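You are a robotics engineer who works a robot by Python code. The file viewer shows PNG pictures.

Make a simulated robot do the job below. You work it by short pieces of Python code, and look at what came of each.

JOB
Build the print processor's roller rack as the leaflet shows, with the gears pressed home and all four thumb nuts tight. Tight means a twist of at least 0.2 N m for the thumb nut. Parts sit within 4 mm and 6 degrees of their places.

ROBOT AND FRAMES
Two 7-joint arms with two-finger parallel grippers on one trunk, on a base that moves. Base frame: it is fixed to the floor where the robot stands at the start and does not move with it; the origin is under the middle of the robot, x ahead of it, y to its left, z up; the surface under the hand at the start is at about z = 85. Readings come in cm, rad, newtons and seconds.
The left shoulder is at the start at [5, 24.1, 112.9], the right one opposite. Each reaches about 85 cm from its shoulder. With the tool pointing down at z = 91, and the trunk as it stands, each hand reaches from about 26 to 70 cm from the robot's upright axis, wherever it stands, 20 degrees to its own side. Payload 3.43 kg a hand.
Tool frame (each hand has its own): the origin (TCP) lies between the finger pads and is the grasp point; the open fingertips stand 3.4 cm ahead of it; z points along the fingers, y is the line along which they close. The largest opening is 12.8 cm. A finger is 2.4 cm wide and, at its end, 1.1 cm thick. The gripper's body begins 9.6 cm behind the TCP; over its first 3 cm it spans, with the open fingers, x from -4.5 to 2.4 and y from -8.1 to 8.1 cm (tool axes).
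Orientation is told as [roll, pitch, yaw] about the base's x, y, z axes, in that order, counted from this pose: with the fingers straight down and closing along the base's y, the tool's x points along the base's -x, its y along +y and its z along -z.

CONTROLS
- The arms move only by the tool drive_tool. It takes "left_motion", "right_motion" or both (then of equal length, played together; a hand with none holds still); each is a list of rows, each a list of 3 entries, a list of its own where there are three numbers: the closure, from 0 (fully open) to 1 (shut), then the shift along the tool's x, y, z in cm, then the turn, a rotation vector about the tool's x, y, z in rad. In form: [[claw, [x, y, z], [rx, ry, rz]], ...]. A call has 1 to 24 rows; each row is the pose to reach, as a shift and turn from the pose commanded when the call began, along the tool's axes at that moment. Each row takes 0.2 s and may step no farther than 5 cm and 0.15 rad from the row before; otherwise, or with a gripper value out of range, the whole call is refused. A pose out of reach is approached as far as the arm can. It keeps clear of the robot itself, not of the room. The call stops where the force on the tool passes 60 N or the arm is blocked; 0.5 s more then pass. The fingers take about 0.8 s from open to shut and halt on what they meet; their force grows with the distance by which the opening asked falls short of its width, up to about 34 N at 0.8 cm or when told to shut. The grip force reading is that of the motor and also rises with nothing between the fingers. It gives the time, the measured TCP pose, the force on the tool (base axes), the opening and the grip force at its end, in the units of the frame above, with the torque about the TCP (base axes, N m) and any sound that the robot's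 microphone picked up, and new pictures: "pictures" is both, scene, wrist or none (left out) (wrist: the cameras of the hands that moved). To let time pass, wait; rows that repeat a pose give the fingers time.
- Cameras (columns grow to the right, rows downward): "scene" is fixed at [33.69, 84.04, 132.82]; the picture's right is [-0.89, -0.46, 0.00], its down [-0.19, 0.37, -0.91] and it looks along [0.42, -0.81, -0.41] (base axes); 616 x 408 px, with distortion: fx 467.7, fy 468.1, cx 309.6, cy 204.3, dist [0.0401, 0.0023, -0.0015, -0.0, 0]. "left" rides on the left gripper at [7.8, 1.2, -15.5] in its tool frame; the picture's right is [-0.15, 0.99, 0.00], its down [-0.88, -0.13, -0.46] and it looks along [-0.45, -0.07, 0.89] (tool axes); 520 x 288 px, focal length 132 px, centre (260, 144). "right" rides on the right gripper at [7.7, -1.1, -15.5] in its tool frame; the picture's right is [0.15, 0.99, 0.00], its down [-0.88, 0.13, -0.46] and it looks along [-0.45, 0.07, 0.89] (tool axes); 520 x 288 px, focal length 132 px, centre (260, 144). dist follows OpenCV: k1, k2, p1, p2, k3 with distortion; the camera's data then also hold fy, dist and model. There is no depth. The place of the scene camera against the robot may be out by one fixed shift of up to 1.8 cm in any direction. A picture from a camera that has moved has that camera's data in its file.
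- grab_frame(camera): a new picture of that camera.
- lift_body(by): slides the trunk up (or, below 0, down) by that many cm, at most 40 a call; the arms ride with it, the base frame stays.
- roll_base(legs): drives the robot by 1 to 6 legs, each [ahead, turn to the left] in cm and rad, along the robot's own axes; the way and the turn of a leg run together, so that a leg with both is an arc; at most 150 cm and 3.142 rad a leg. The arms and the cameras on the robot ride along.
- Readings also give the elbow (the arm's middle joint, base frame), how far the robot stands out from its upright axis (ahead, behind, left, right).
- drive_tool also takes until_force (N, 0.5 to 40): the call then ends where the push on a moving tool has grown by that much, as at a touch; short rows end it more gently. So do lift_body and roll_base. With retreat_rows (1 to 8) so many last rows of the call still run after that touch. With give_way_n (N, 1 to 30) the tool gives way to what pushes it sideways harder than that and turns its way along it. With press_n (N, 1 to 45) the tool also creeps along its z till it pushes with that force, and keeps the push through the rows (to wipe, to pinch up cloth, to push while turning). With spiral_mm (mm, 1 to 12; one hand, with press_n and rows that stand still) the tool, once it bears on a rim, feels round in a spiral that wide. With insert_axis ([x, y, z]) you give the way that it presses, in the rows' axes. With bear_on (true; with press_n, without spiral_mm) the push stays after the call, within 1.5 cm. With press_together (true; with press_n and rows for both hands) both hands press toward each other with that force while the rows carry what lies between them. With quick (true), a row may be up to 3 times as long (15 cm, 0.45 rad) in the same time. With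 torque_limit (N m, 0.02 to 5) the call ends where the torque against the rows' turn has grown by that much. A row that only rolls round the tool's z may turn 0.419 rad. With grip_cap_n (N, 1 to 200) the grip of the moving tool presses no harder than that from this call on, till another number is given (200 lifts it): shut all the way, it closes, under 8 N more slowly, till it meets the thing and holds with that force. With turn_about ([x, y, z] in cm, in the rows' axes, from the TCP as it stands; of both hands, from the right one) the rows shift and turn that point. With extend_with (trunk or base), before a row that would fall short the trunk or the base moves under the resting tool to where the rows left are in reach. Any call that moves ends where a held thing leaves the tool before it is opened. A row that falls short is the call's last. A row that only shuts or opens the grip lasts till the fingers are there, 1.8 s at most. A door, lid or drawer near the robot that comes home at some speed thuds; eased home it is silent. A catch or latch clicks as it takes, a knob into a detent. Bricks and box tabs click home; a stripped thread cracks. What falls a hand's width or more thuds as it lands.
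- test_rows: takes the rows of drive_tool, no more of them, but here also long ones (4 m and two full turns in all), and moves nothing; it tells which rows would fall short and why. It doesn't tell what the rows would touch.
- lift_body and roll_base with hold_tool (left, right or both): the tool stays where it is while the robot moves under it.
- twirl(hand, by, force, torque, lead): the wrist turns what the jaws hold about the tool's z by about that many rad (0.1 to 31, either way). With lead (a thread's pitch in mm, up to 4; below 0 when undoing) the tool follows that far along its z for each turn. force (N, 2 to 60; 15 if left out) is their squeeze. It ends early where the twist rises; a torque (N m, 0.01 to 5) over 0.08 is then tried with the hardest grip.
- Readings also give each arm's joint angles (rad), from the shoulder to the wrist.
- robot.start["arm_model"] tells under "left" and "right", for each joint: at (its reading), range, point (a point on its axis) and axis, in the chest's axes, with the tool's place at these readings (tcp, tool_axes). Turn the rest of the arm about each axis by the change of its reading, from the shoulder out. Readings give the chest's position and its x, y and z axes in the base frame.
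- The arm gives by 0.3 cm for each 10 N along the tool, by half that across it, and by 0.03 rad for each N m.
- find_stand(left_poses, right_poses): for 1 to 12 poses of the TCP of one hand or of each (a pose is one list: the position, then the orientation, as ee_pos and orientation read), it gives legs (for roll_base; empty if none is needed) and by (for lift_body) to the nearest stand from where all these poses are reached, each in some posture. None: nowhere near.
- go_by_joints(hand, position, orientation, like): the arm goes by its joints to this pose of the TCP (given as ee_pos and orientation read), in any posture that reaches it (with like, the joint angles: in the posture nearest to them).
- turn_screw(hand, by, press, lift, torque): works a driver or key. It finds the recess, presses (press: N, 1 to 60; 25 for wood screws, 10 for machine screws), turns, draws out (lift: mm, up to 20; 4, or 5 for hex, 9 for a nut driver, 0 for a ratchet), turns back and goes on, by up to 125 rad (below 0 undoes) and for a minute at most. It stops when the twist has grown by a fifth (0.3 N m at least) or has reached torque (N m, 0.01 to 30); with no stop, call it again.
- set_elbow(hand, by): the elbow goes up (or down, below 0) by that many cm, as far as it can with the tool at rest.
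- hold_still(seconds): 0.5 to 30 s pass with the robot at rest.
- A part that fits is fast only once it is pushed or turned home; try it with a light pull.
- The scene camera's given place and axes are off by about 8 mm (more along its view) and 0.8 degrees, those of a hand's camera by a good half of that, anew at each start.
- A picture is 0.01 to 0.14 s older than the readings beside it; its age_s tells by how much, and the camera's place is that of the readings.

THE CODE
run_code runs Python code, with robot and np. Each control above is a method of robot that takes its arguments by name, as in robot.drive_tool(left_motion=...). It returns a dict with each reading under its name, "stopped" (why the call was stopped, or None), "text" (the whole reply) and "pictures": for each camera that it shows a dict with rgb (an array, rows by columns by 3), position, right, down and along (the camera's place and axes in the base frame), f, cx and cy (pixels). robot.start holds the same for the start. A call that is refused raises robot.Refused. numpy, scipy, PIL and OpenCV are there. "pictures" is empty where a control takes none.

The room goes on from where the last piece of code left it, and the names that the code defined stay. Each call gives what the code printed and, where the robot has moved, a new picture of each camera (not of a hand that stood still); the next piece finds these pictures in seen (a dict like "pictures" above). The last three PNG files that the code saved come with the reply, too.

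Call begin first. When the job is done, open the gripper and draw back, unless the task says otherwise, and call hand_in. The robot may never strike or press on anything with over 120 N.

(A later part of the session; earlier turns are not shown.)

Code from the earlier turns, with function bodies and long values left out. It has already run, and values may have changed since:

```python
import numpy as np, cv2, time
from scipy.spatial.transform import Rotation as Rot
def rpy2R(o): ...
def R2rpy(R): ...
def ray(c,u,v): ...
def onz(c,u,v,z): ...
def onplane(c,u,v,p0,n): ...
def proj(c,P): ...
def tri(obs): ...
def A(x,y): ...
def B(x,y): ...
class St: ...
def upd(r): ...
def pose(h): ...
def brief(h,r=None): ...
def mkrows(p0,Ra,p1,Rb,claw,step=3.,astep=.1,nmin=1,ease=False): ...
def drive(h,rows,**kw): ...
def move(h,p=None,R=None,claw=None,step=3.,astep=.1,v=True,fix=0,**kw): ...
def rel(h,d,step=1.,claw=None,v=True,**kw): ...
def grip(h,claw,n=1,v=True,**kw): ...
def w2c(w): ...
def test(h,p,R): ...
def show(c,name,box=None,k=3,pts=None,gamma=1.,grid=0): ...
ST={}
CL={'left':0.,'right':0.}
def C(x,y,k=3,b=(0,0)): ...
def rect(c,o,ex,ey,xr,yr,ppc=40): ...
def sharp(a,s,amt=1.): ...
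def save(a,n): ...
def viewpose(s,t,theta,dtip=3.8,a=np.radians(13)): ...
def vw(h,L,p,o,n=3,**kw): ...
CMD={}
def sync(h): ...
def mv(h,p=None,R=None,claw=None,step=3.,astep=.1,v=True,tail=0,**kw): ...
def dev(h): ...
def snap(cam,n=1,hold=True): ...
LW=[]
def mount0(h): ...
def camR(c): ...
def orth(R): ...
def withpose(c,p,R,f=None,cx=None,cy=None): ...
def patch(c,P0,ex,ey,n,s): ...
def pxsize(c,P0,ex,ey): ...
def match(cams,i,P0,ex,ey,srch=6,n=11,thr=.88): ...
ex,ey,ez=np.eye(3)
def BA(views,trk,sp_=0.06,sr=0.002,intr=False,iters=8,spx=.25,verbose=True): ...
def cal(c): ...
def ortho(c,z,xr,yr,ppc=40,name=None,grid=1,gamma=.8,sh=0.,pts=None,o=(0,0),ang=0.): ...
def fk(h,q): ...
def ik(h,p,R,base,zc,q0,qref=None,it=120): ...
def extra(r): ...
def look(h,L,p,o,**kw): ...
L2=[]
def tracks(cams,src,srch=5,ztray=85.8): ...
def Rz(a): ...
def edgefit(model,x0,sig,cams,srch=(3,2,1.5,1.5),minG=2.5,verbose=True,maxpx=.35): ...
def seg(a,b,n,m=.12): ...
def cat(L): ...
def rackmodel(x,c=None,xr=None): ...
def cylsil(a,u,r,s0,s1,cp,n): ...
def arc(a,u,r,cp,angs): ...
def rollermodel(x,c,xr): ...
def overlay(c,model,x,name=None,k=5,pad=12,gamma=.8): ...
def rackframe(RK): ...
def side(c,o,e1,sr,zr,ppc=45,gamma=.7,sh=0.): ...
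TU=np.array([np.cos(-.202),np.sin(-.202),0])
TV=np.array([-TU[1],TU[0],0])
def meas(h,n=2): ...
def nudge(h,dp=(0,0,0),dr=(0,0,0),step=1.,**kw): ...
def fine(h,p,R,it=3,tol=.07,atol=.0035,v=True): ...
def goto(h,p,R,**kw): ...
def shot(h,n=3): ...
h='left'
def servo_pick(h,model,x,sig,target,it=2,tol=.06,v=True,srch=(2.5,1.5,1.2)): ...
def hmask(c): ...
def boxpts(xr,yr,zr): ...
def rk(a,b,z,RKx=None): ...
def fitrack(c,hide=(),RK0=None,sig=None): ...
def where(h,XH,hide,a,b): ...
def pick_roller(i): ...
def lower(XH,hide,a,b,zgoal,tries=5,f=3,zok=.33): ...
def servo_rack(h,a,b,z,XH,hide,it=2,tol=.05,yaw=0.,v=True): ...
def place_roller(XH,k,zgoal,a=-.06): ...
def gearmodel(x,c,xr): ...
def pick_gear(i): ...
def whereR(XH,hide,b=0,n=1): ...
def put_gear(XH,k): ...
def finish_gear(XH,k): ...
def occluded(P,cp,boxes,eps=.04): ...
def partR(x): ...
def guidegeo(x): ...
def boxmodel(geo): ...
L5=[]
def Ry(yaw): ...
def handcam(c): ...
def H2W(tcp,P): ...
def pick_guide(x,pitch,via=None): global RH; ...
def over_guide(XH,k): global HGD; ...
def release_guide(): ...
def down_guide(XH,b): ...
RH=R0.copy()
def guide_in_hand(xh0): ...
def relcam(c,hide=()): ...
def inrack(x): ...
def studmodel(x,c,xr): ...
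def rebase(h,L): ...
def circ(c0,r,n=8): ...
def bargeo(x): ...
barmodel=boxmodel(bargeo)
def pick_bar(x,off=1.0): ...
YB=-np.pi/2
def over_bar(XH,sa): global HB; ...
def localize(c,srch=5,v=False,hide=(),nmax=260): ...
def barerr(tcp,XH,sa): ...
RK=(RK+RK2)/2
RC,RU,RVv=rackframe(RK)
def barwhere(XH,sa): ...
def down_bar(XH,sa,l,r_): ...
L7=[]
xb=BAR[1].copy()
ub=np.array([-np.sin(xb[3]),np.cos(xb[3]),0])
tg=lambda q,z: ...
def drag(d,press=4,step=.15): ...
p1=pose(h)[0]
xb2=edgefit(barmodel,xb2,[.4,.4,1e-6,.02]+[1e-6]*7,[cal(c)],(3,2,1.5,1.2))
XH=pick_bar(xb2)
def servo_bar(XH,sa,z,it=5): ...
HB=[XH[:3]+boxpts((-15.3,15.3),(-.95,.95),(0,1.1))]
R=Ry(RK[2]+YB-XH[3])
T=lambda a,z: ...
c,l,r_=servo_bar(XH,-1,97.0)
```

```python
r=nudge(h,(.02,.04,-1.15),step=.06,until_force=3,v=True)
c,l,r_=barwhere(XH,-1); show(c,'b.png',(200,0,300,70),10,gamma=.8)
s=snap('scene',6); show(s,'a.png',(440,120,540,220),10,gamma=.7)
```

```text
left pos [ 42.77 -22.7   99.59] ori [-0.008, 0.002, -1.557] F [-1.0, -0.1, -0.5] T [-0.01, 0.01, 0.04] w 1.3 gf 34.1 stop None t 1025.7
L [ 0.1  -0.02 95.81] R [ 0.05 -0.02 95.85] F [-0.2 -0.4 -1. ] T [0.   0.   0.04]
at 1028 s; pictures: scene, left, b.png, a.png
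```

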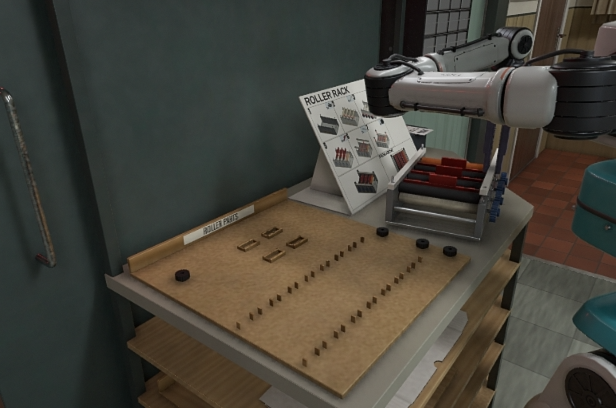

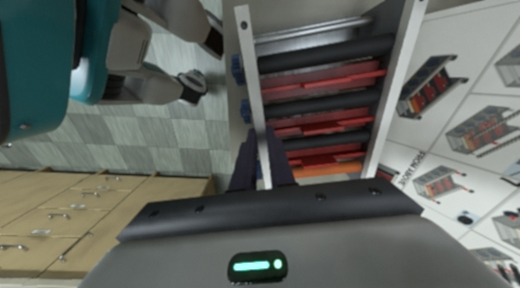

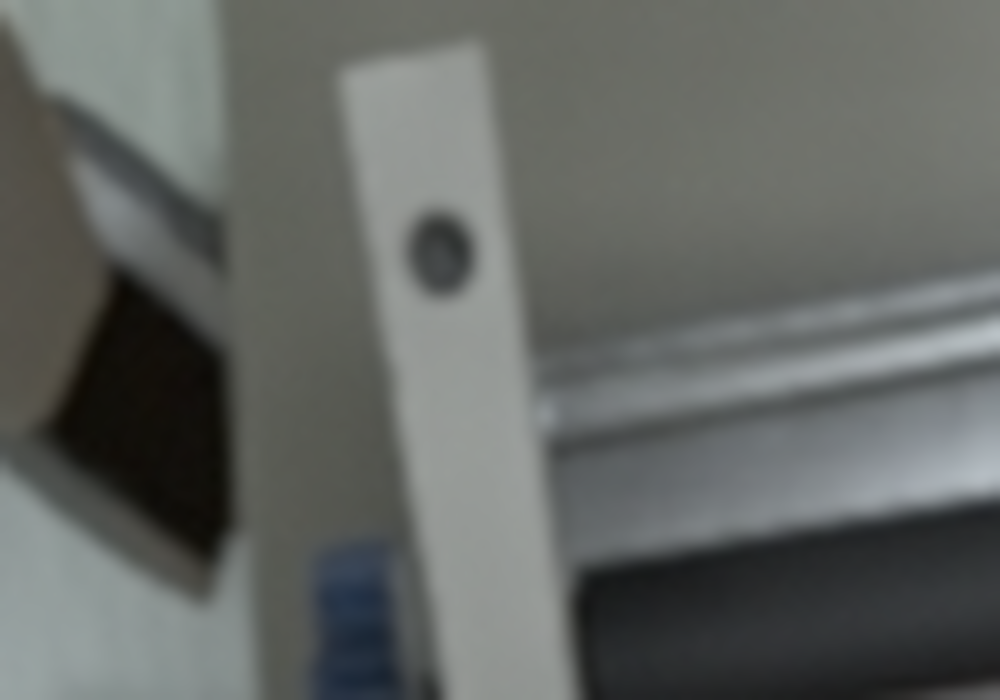

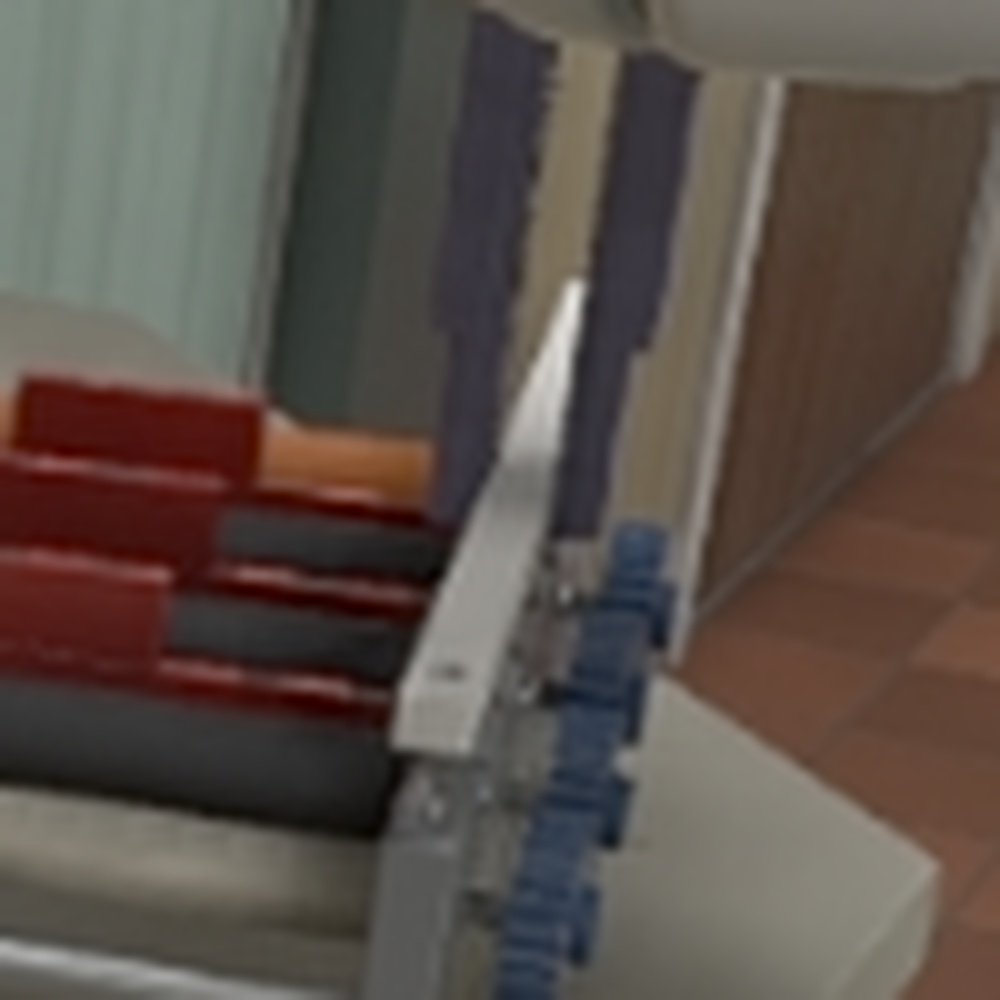

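```python
for i in range(4):
    m=(l+r_)/2
    r=nudge(h,(-m[0]*.4,-m[1]*.4,93.6-m[2]),step=.1,until_force=4)
    c,l,r_=barwhere(XH,-1)
    if (l[2]+r_[2])/2<94.02: break
assert (l[2]+r_[2])/2<94.02
if ST['Fm'][2]<4: nudge(h,(0,0,-.22),step=.04); c,l,r_=barwhere(XH,-1)
nudge(h,(0,0,.18),step=.1); grip(h,w2c(2.6),n=3,v=False); nudge(h,(0,0,6),step=1.,v=True)
s=snap('scene',8); show(s,'a.png',(370,120,520,250),9,gamma=.7)
```

```text
>> stopped in row 23 (left hand): the force on the tool changed by as much as was asked; the commanded pose now lies on the row's line, as far along as the tool got
L [ 0.1   0.13 93.82] R [-0.02  0.13 93.81] F [-0.2  0.  -0.3] T [ 0.11 -0.02  0.  ]
L [ 0.15  0.01 93.85] R [ 0.02  0.01 93.82] F [-2.   0.3  2.6] T [ 0.12  0.04 -0.01]
left pos [ 42.74 -22.55 103.59] ori [-0.007, 0.006, -1.559] F [-0.3, -0.7, 0.1] T [0.01, -0.03, -0.03] w 2.61 gf 0.1 stop None t 1043.4
at 1043 s; pictures: scene, left, a.png
```

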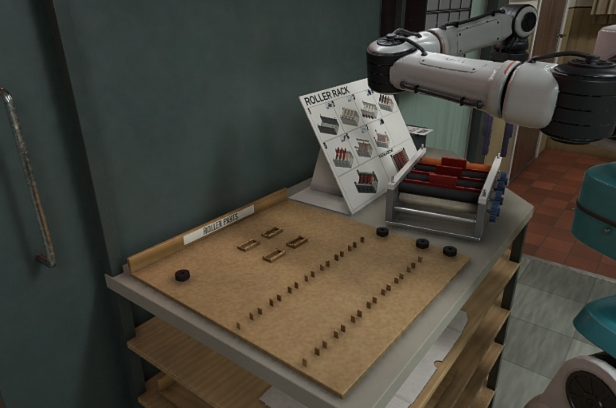

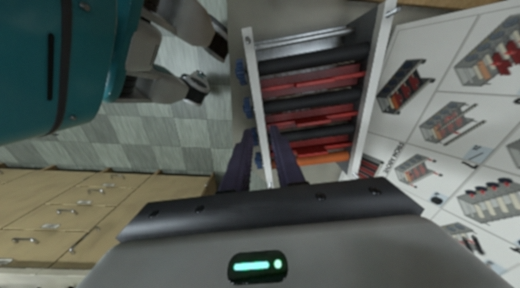

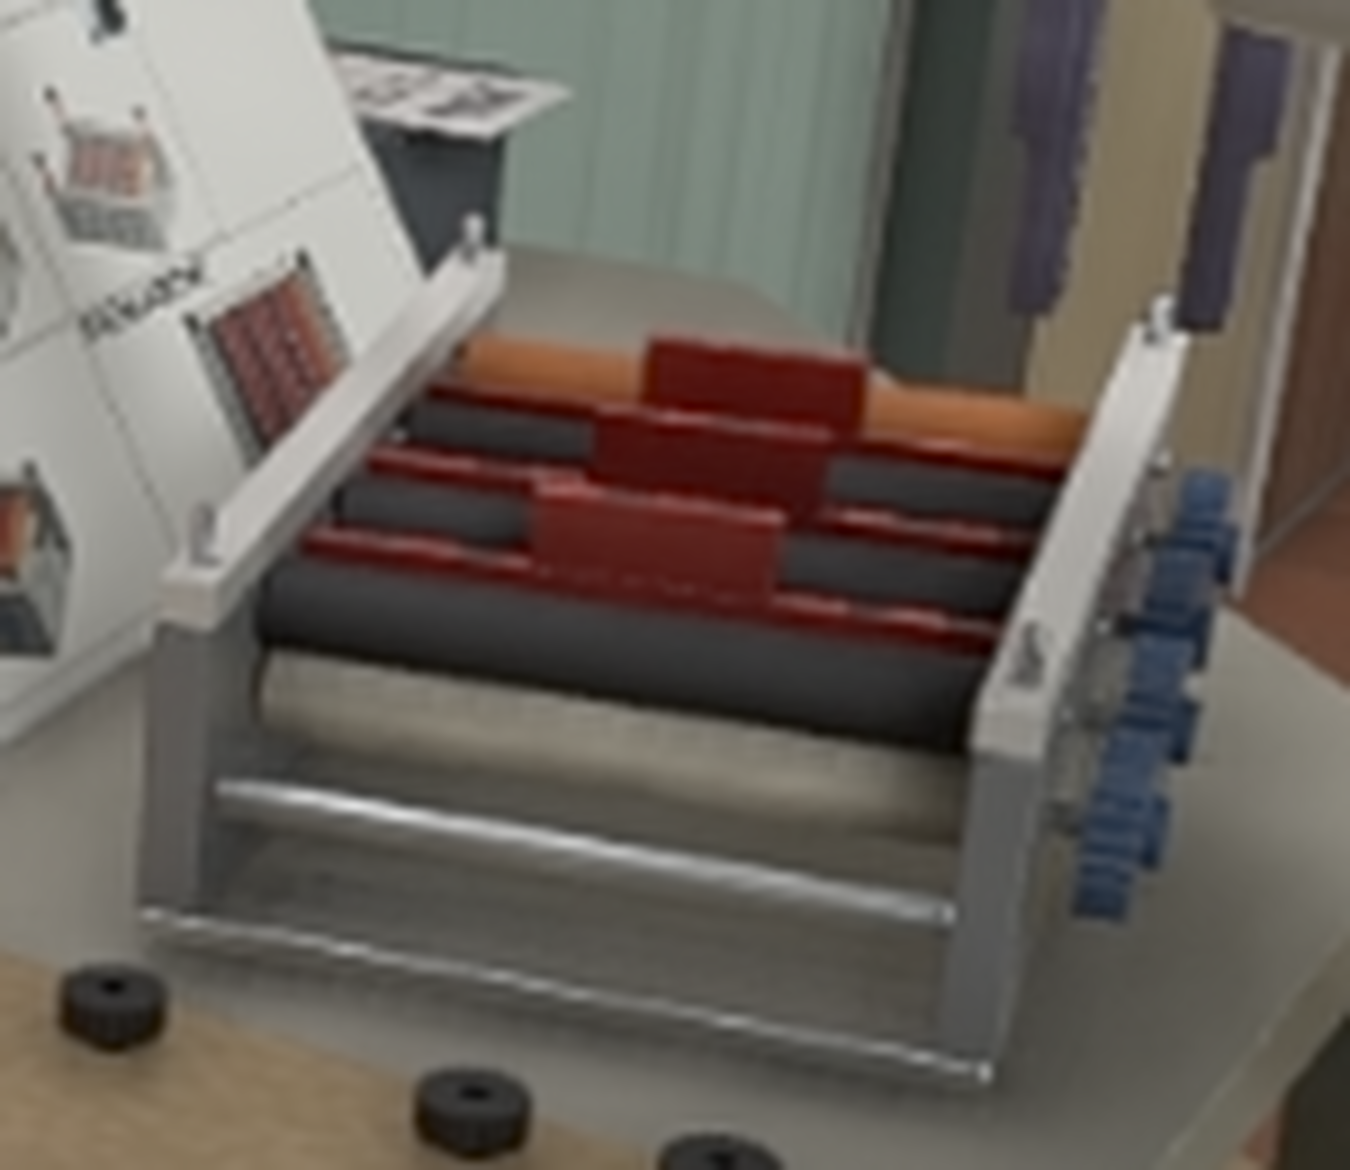

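```python
def nutmodel(x,c,xr):
    cx,cy,z0,yaw,r,hh,rh=x; a=np.array([cx,cy,z0]); cp=c['position']
    L=[arc(a+ez*hh,ez,r,cp,np.arange(80,281,15.)),arc(a,ez,r,cp,np.arange(-70,71,14.)),circ(a+ez*hh,rh,8)]
    return cat(L)
NUT=[]
CN=[cal(c) for c in LW+L2+L5+L7]
for xy in [(46.3,.55),(51.7,-.15),(60.5,-1.75),(87.2,30.0)]:
    x=edgefit(nutmodel,[*xy,85.98,0,1.22,1.15,.27],[.5,.5,.03,1e-6,.15,.2,.1],CN,(3,2,1.5,1.2)); NUT.append(x)
ims=[]
for x,c in zip(NUT,[cal(LW[2]),cal(LW[2]),cal(LW[3]),cal(L5[3])]):
    uv=proj(c,nutmodel(x,c,x)[0]); m=uv.mean(0).astype(int); ims.append(np.array(show(c,None,(m[0]-18,m[1]-18,m[0]+18,m[1]+18),11,uv,.6)))
save(np.hstack(ims),'a.png')
for x in NUT: test(h,np.array([x[0],x[1],89.6]),Ry(-.8))
for sa in(-1,1):
    for sb in(-1,1): print(sa,sb); test(h,rk(sa*9.49,sb*13.52,100.5),Ry(-1.57))
```

```text
n 448 med 0.22 x [46.114, 0.343, 86.202, 0.0, 1.151, 1.087, 0.224]
n 476 med 0.19 x [51.673, -0.424, 86.232, 0.0, 1.168, 1.035, 0.246]
n 619 med 0.18 x [60.574, -1.92, 86.302, 0.0, 1.199, 0.954, 0.25]
n 332 med 0.19 x [87.488, 30.224, 86.178, 0.0, 1.17, 0.966, 0.239]
left hand would fall short: row 1 (row 1: joint 4 at its end (1 is at the shoulder); short by 6.2 cm and 0.175 rad; the last pose is in reach with the trunk moved by -20.0 cm; with extend_with the robot looks for a place from which the rows are in reach)
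every row is in reach
every row is in reach
every row is in reach
-1 -1
every row is in reach
-1 1
every row is in reach
1 -1
every row is in reach
1 1
every row is in reach
at 1043 s; pictures: scene, a.png
```

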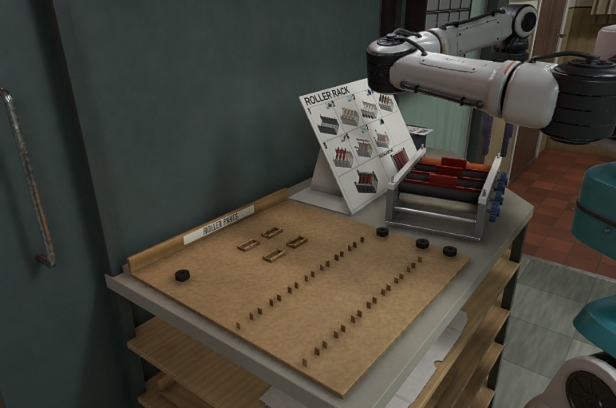

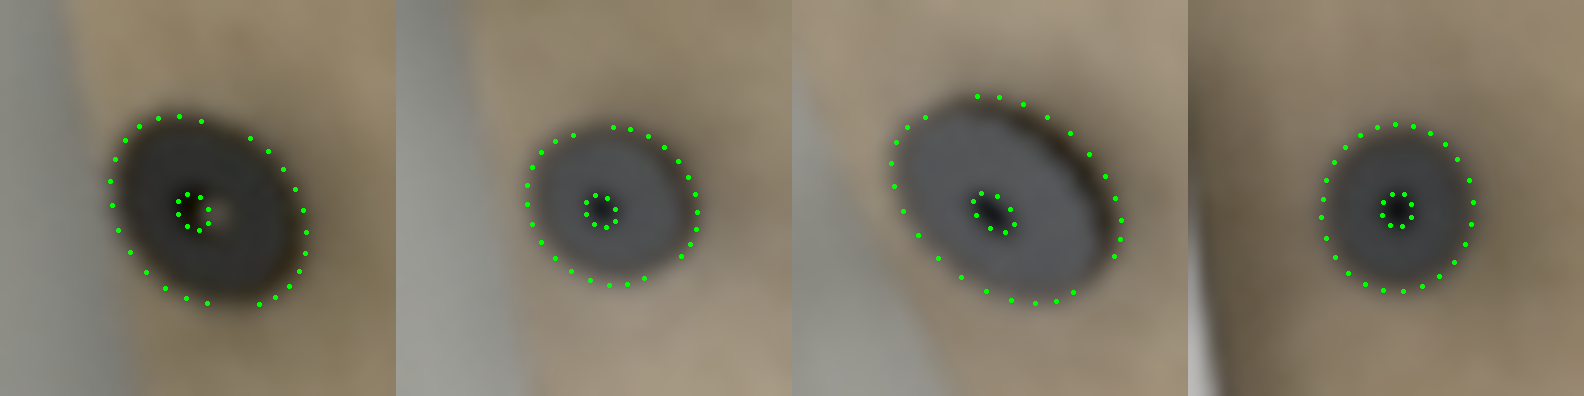

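```python
SGN=[.25,.25,1e-6,1e-6,.03,1e-6,1e-6]
nshape=[1.18,1.02,.24]
def pick_nut(x,yaw=-1.57):
    x=np.array([x[0],x[1],86.23,0,*nshape]); R=Ry(yaw)
    tgt=lambda q,dz:(np.array([q[0],q[1],89.66+dz]),R)
    goto(h,tgt(x,11)[0],R,claw=w2c(3.6))
    goto(h,tgt(x,2.2)[0],R,step=1.2,until_force=6)
    c,xx,dp=servo_pick(h,nutmodel,x,SGN,lambda q:tgt(q,2.2),it=2,tol=.06)
    assert np.abs(dp).max()<.3
    r=nudge(h,dp*[.6,.6,.6]+[0,0,-2.2],step=.3,until_force=4,v=True)
    if r['stopped']: nudge(h,(0,0,.2))
    c,xx,dp=servo_pick(h,nutmodel,x,SGN,lambda q:tgt(q,0),it=1,tol=.09)
    overlay(cal(c),nutmodel,xx,'a.png',12,pad=25); z=c['tcp'][0][2]
    r=grip(h,1.,n=2,grip_cap_n=22); assert 1.9<ST[h+'_gripper_width']<2.6
    nudge(h,(0,0,4),step=.6,v=True)
    c=shot(h); hc=handcam(c); xh0=np.array([0,0,86.23-z,0,*nshape])
    XH=edgefit(nutmodel,xh0,[.25,.05,.03,1e-6,.02,1e-6,1e-6],[hc],(2.5,1.5,1.2)); overlay(hc,nutmodel,XH,'b.png',12,pad=25)
    return XH
print(dev(h))
goto(h,[56,-8,103.6],Ry(-1.57)); goto(h,[72,20,102],Ry(-1.57))
XH=pick_nut(NUT[3])
```

```text
(array([ 0.08, -0.08,  0.11]), array([ 0.,  0., -0.]))
servo 0 fit-x [-0.054, -0.111, 0.0, 0.0] dp [ 0.23 -0.02 -0.02] dr [-2. -1. -1.]
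servo 1 fit-x [-0.08, -0.076, 0.0, 0.0] dp [ 0.02 -0.07 -0.01] dr [-2. -1. -1.]
servo 2 fit-x [-0.086, -0.175, 0.0, 0.0] dp [-0.02  0.01 -0.06] dr [-2. -1. -1.]
left pos [87.64 29.86 89.49] ori [-0.001, 0.0, -1.569] F [-0.3, 0.0, 0.0] T [0.04, -0.02, 0.03] w 3.61 gf 0.1 stop None t 1059.7
servo 0 fit-x [0.028, -0.256, 0.0, 0.0] dp [-0.1   0.07  0.14] dr [-2. -1. -1.]
servo 1 fit-x [-0.08, -0.066, 0.0, 0.0] dp [-0.03 -0.03  0.06] dr [-2. -1. -1.]
left pos [87.44 30.18 89.61] ori [-0.001, 0.002, -1.569] F [0.8, -0.4, -0.2] T [-0.01, 0.01, 0.01] w 2.32 gf 19.1 stop None t 1063.8
left pos [87.41 30.12 93.92] ori [-0.001, 0.002, -1.569] F [-0.3, -0.4, -0.7] T [0.02, 0.0, 0.0] w 2.32 gf 19.6 stop None t 1065.6
n 18 med 0.11 x [0.039, 0.018, -3.373, 0.0, 1.16, 1.02, 0.24]
at 1067 s; pictures: scene, left, a.png, b.png
```

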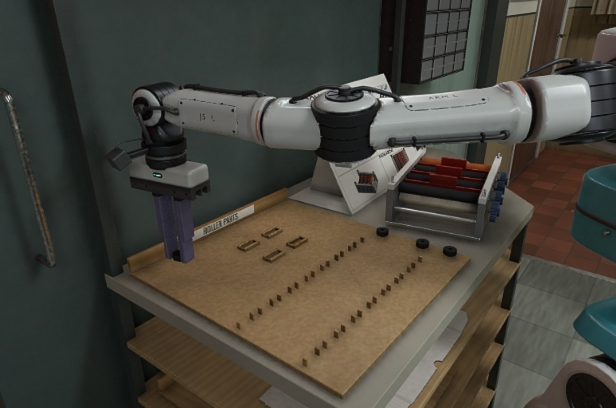

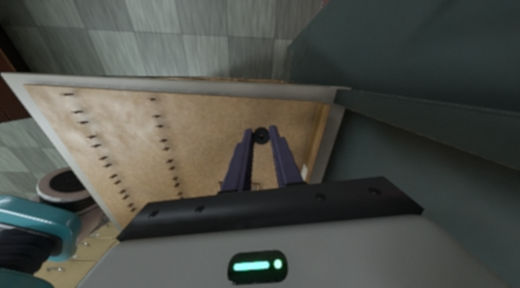

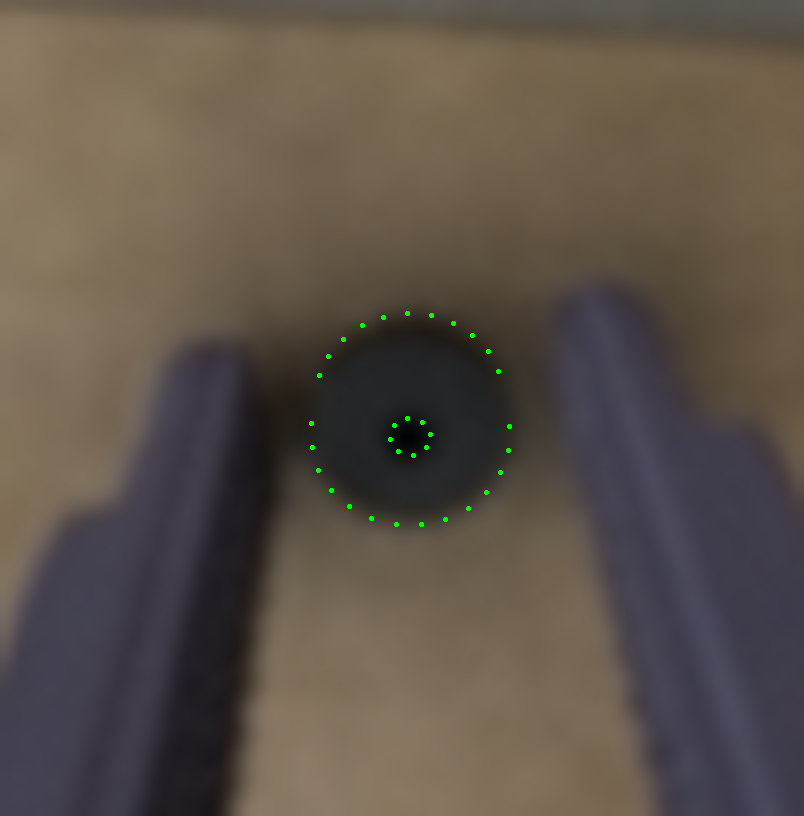

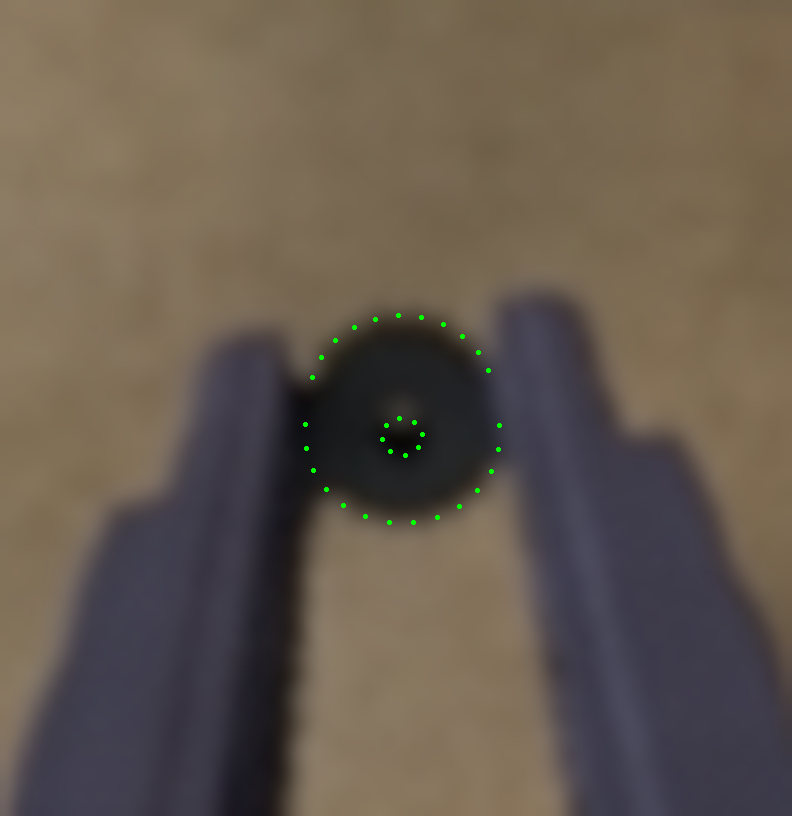

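```python
HN=[boxpts((-1.4,1.4),(-1.4,1.4),(-3.7,-2.2))]
OCC=[np.array([rk(*p) for p in boxpts((-12.8,10.4),(-15.2,15.2),(85.7,96))])]
def nuterr(c,XH,sa,sb):
    P=H2W(c['tcp_ba'],[XH[0],0,-3.6]); d=P-rk(sa*9.49,sb*13.52,0); return d
def nutwhere(XH,sa,sb,n=2):
    c=shot(h); localize(c,hide=HN); d=nuterr(c,XH,sa,sb); meas(h,n)
    print('nut',np.round(d,2),'tilt',np.round(R2rpy(c['tcp_ba'][1])*1e3),'F',np.round(ST['Fm'],1),'T',np.round(ST['Tm'],3),'w',ST[h+'_gripper_width']); return c,d
def over_stud(XH,sa,sb,yaw=-1.57):
    R=Ry(yaw); S=rk(sa*9.49,sb*13.52,0)
    goto(h,S+ez*103.5,R,step=2.5); goto(h,S+ez*100.8,R,step=.7)
    for i in range(5):
        c=shot(h); localize(c,hide=HN,v=(i==0)); d=nuterr(c,XH,sa,sb)-ez*96.95; dr=Rot.from_matrix(R@c['tcp_ba'][1].T).as_rotvec()
        print('d',np.round(d,2),'dr',np.round(dr*1e3,1))
        if i==4 or (np.abs(d[:2]).max()<.055 and np.abs(dr[:2]).max()<.007): break
        nudge(h,-d*.8,dr*[.5,.5,0])
    return c,d
goto(h,[84,28,103],Ry(-1.57)); goto(h,[62,0,103.5],Ry(-1.57)); goto(h,[52,-24,103.5],Ry(-1.57))
c,d=over_stud(XH,-1,-1)
show(c,'a.png',(230,105,295,170),14,pts=proj(cal(c),np.array([rk(-9.49,-13.52,z) for z in(94.85,96.5)])),gamma=.6)
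r=nudge(h,(-d[0]*.5,-d[1]*.5,-1.4),step=.06,until_force=3,v=True)
c,d=nutwhere(XH,-1,-1); show(c,'b.png',(230,105,295,170),14,gamma=.6)
```

```text
loc n {'F': 6, 'L': 50} med 0.17 [-0.03 -0.2   0.01] [-1.3  0.6 -1.2] sd [0.04 0.06 0.03]
d [ 0.01 -0.23  0.32] dr [ 0.3 -0.6 -0.8]
d [ 0.04 -0.04  0.09] dr [-0.7 -0.7 -1. ]
  >> stopped in row 24 (left hand): the force on the tool changed by as much as was asked; the commanded pose now lies on the row's line, as far along as the tool got
left pos [ 42.83 -37.11  99.26] ori [0.0, 0.0, -1.568] F [0.9, 0.0, 0.2] T [0.02, -0.02, 0.03] w 2.32 gf 19.8 stop stopped in row 24 (left hand): the force on the tool changed by as much as was asked; the commanded pose now lies on the row's line, as far along as the tool got t 1084.2
nut [ 0.02  0.   95.65] tilt [   -0.     2. -1569.] F [-0.3  0.2  0.2] T [-0.02 -0.01  0.01] w 2.32
at 1086 s; pictures: scene, left, a.png, b.png
```

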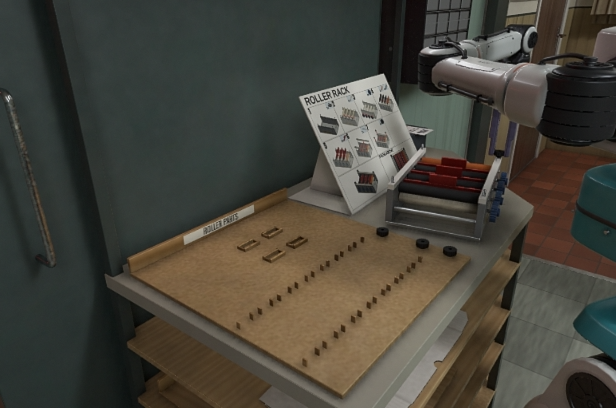

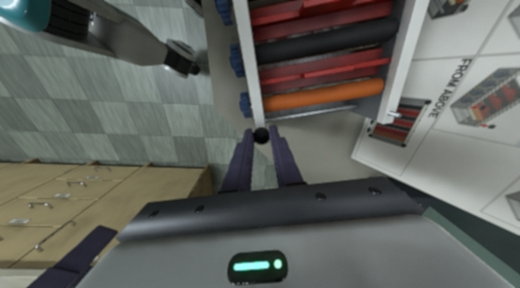

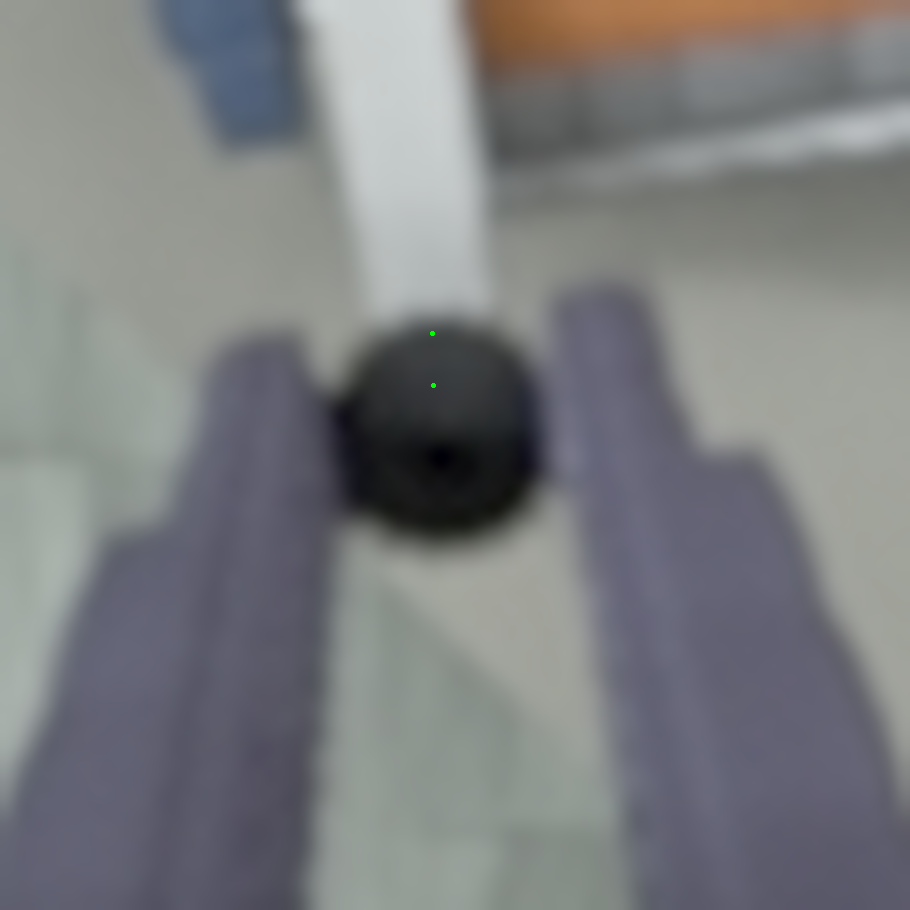

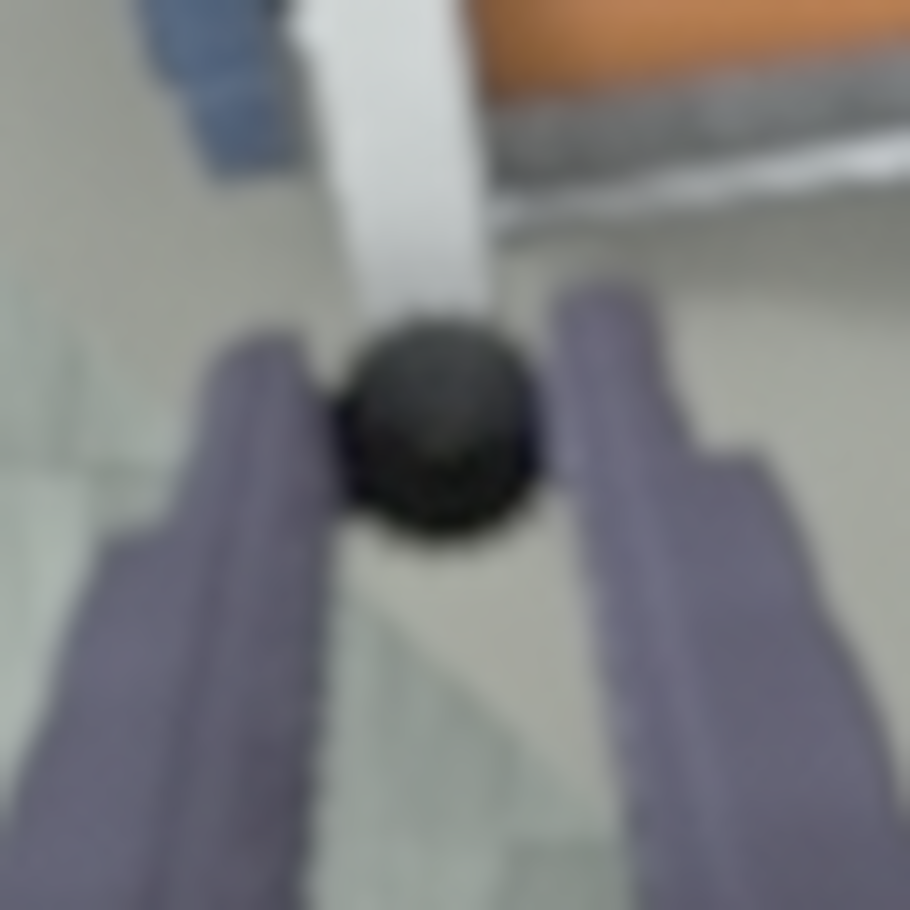

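```python
print(ST['left_joint angles'])
r=drive(h,[[1.,[0,0,0],[0,0,0]]]*6,press_n=4); sync(h); brief(h)
c,d0=nutwhere(XH,-1,-1)
rows=[[1.,[0,0,0],[0,0,.2*(i+1)]] for i in range(15)]+[[1.,[0,0,0],[0,0,3.0]]]*3
r=drive(h,rows,press_n=4,torque_limit=.25); sync(h); brief(h); print(ST['left_joint angles'])
c,d1=nutwhere(XH,-1,-1); print(d1-d0); show(c,'b.png',(230,105,295,170),12,gamma=.6)
s=snap('scene',8); show(s,'a.png',(470,125,530,185),14,gamma=.7)
```

```text
[1.587, 0.079, -1.459, 1.295, 1.555, -1.686, 0.422]
left pos [ 42.83 -37.1   99.26] ori [0.0, 0.0, -1.568] F [0.4, 0.0, 4.1] T [0.03, -0.02, 0.0] w 2.32 gf 18.9 stop None t 1087.6
nut [ 0.02  0.01 95.65] tilt [   -0.     1. -1569.] F [ 0.2 -0.2  4. ] T [ 0.01 -0.02  0.01] w 2.32
left pos [ 42.84 -37.23  99.18] ori [0.003, 0.004, 1.721] F [1.1, -2.2, 4.9] T [-0.07, -0.03, -0.01] w 2.32 gf 19.4 stop None t 1093.5
[1.552, 0.077, -1.408, 1.297, 1.506, -1.714, -2.574]
nut [ 0.06 -0.04 95.62] tilt [   1.    4. 1720.] F [ 1.7 -2.   4.7] T [-0.1  -0.04  0.01] w 2.32
[ 0.04 -0.05 -0.03]
at 1096 s; pictures: scene, left, b.png, a.png
```

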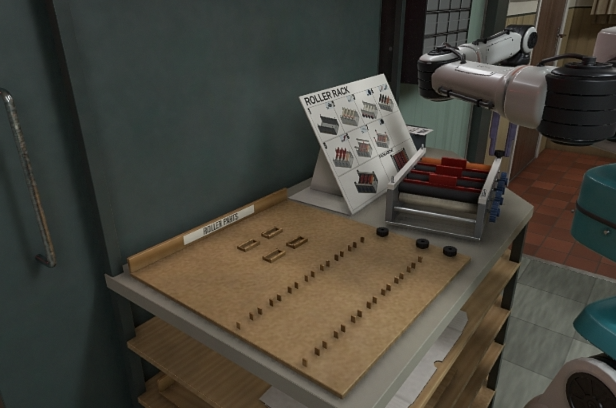

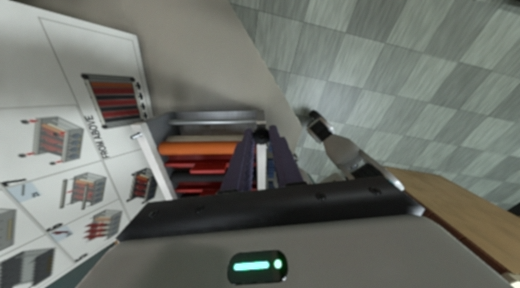

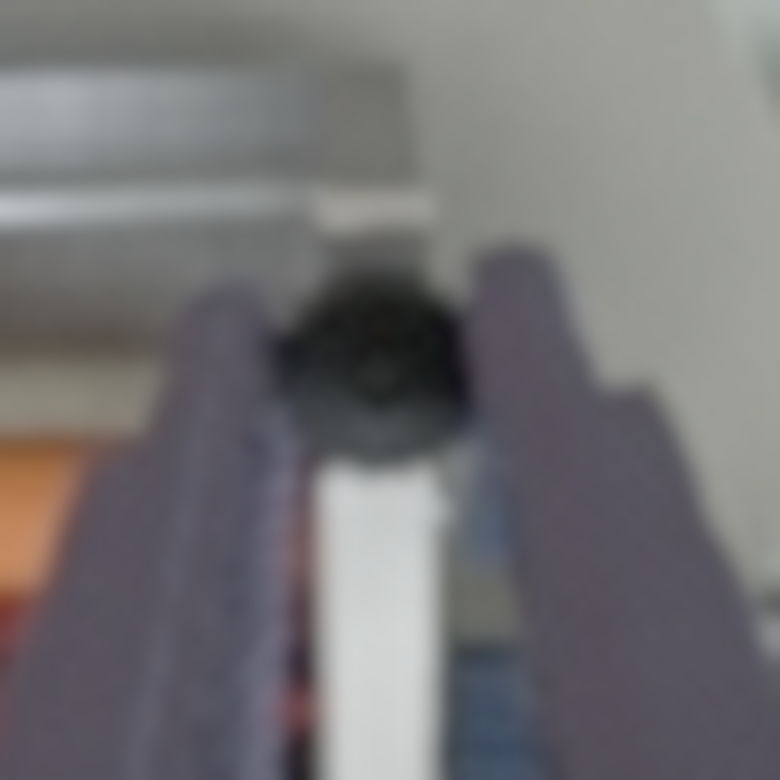

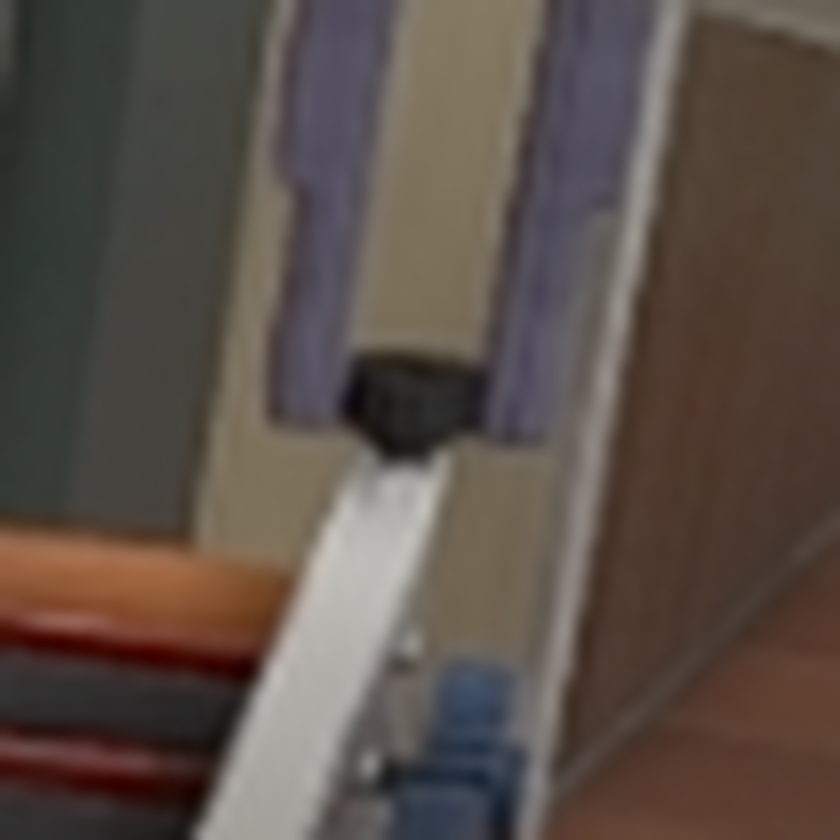

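```python
sync(h)
r=nudge(h,(.04,-.05,.4),step=.04,until_force=8,v=True); c,d=nutwhere(XH,-1,-1)
f=ST['Fm']; nudge(h,(f[0]/40,f[1]/40,(f[2]+.3)/33)); c,d=nutwhere(XH,-1,-1)
r=upd(robot.twirl(hand='left',by=12.6,force=15,torque=.32,lead=1.0)); print(r['text']); sync(h)
```

```text
left pos [ 42.85 -37.23  99.18] ori [0.003, 0.002, 1.719] F [0.5, -2.5, -2.2] T [-0.16, -0.03, 0.04] w 2.32 gf 19.6 stop None t 1097.9
nut [ 0.06 -0.03 95.62] tilt [   2.    1. 1718.] F [ 1.2 -2.8 -2.8] T [-0.18 -0.08  0.01] w 2.32
nut [ 0.06 -0.03 95.62] tilt [   4.   -1. 1717.] F [-2.2 -0.6 -2.8] T [-0.14 -0.03  0.  ] w 2.32
time_s: 1157.0
left_ee_pos: [42.88, -37.11, 99.07]
left_orientation: [-0.003, -0.002, -1.462]
left_wrist_force: [-0.3, -0.1, -0.8]
left_mean force: [-0.15, -0.37, -0.11]
left_torque: [-0.01, 0.0, 0.01]
left_gripper_width: 3.76
left_gripper_force: 0.1
left_joint angles: [1.265, -0.031, -0.991, 1.299, 1.075, -2.012, 0.438]
left_elbow: [49.76, -10.55, 110.7]
right_ee_pos: [16.36, -49.31, 106.95]
right_orientation: [0.007, -0.007, -0.783]
right_wrist_force: [0.0, -0.6, 0.8]
right_mean force: [0.17, 0.17, -0.15]
right_torque: [-0.02, 0.02, -0.04]
right_gripper_width: 12.82
right_gripper_force: 0.1
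right_joint angles: [2.162, 1.152, -1.866, 2.042, -1.248, 1.679, -2.26]
right_elbow: [-13.54, -50.45, 126.18]
trunk travel left (down, up): [-35.9, 4.2]
robot x, y, heading: [10.05, -1.52, -0.773]
stands out: [54.3, 28.0, 30.0, 58.3]
chest position: [10.29, -1.45, 118.8]
chest axes: [[0.714, -0.7002, 0.0], [0.7002, 0.714, 0.0], [0.0, 0.0, 1.0]]
stops so far: 1
fingers rolled: 12.601
strokes: 6
at 1157 s; pictures: scene, left
```

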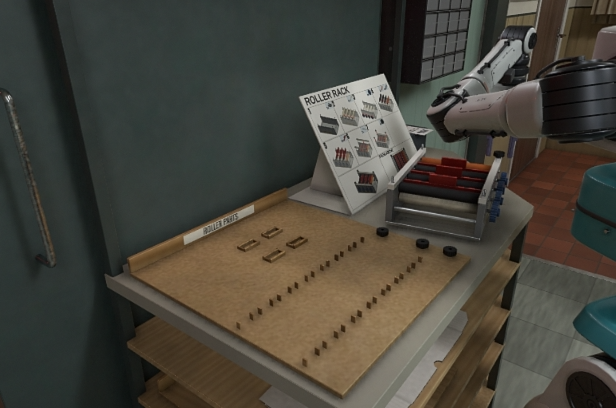

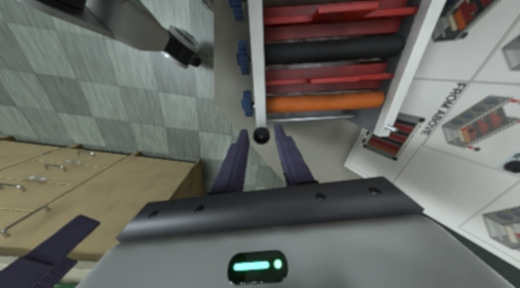

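```python
CL[h]=w2c(ST['left_gripper_width'])
s0=s
r=upd(robot.set_elbow(hand='left',by=12)); extra(r); brief(h); print(ST['left_elbow'],ST['left_joint angles']); sync(h)
c,d=nutwhere(np.zeros(3),-1,-1)
hc=handcam(c); xn=edgefit(nutmodel,[0,0,-3.37,0,*nshape],[.25,.25,1e-6,1e-6,.02,1e-6,1e-6],[hc],(2.5,1.5,1.2)); overlay(hc,nutmodel,xn,'b.png',10,pad=25)
s=snap('scene',12); save(np.hstack([np.array(show(q,None,(480,135,520,180),16,gamma=.7,grid=5)) for q in(s0,s)]),'a.png')
```

```text
left pos [ 42.86 -37.1   99.03] ori [-0.003, 0.0, -1.462] F [-0.1, -0.5, -0.4] T [0.02, 0.0, 0.0] w 3.76 gf 0.1 stop None t 1158.5
[53.21, -8.82, 122.34] [1.686, 0.086, -1.611, 1.299, 1.691, -1.571, 0.524]
nut [ 0.05  0.   95.42] tilt [   -5.    -1. -1462.] F [0.3 0.6 0.2] T [0.   0.01 0.01] w 3.76
n 33 med 0.12 x [-0.022, 0.021, -3.37, 0.0, 1.151, 1.02, 0.24]
at 1160 s; pictures: scene, b.png, a.png
```

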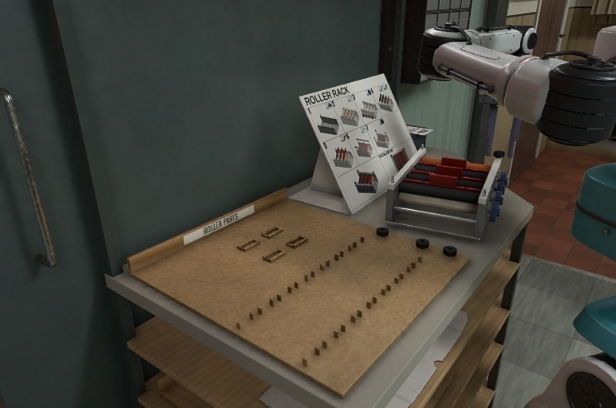

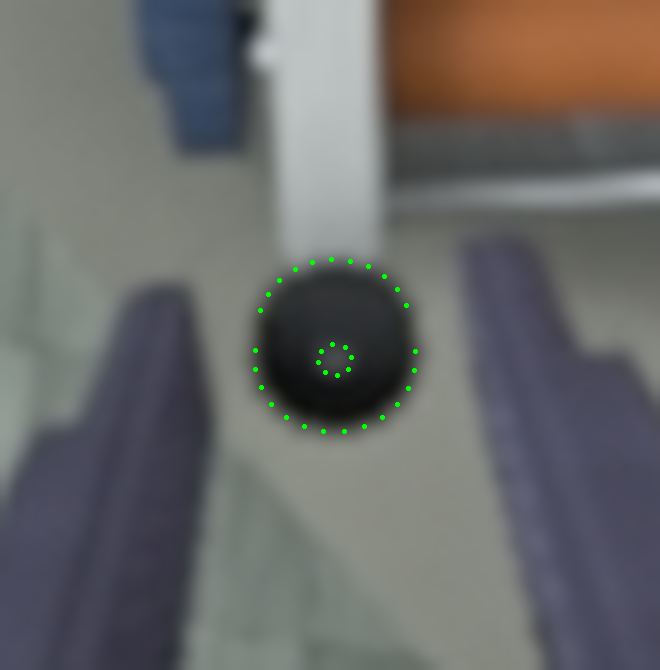

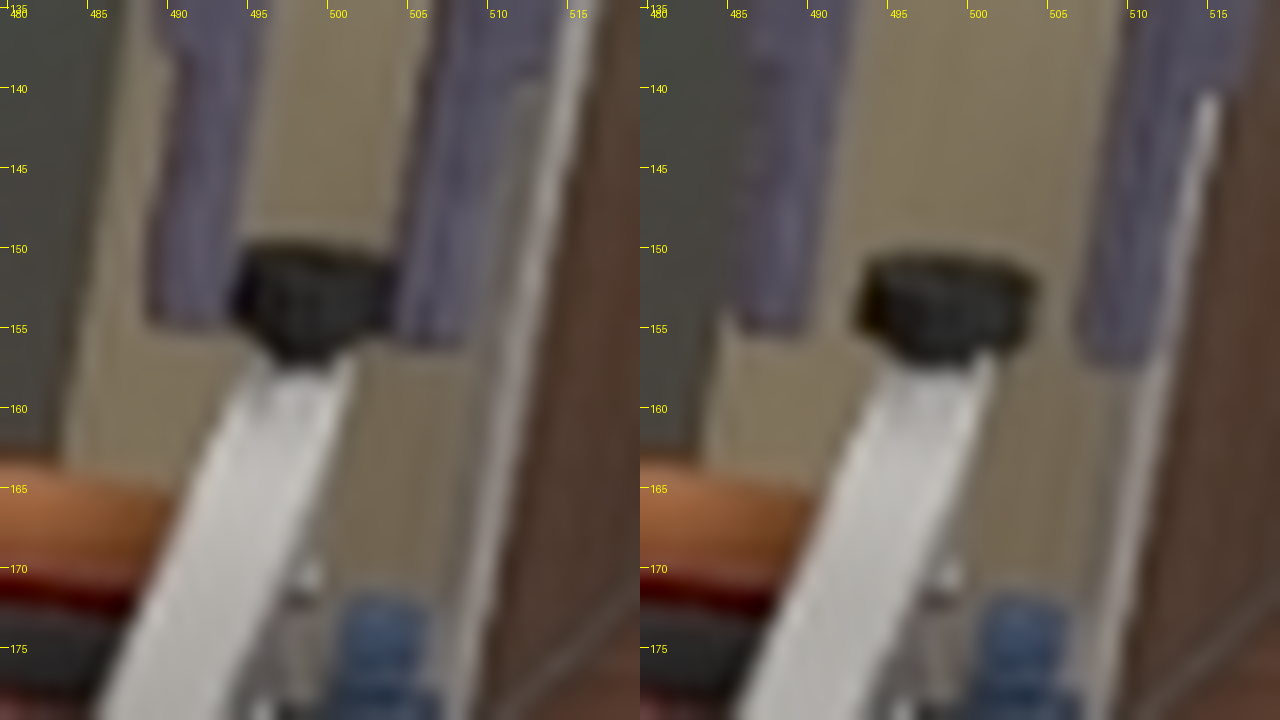

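```python
def tw(by,torque=.32,lead=1.0,force=15):
    kw=dict(hand=h,by=by,force=force,torque=torque)
    if lead: kw['lead']=lead
    r=upd(robot.twirl(**kw)); extra(r); sync(h); CL[h]=w2c(ST[h+'_gripper_width']); brief(h); print('elbow',ST[h+'_elbow'],ST[h+'_joint angles']); return r
r=tw(25)
s=snap('scene',8); show(s,'a.png',(480,135,520,180),16,gamma=.7,grid=5)
```

```text
>> fingers rolled: 10.297 | strokes: 7 | stopped: the twist at the wrist rose to the torque asked for
left pos [ 42.78 -37.19  98.82] ori [-0.002, -0.001, -2.433] F [-0.3, 0.8, -0.5] T [0.05, 0.01, 0.0] w 3.72 gf 0.1 stop the twist at the wrist rose to the torque asked for t 1216.1
elbow [51.13, -9.95, 112.2] [1.323, 0.002, -1.087, 1.295, 1.178, -1.944, -0.501]
at 1216 s; pictures: scene, left, a.png
```

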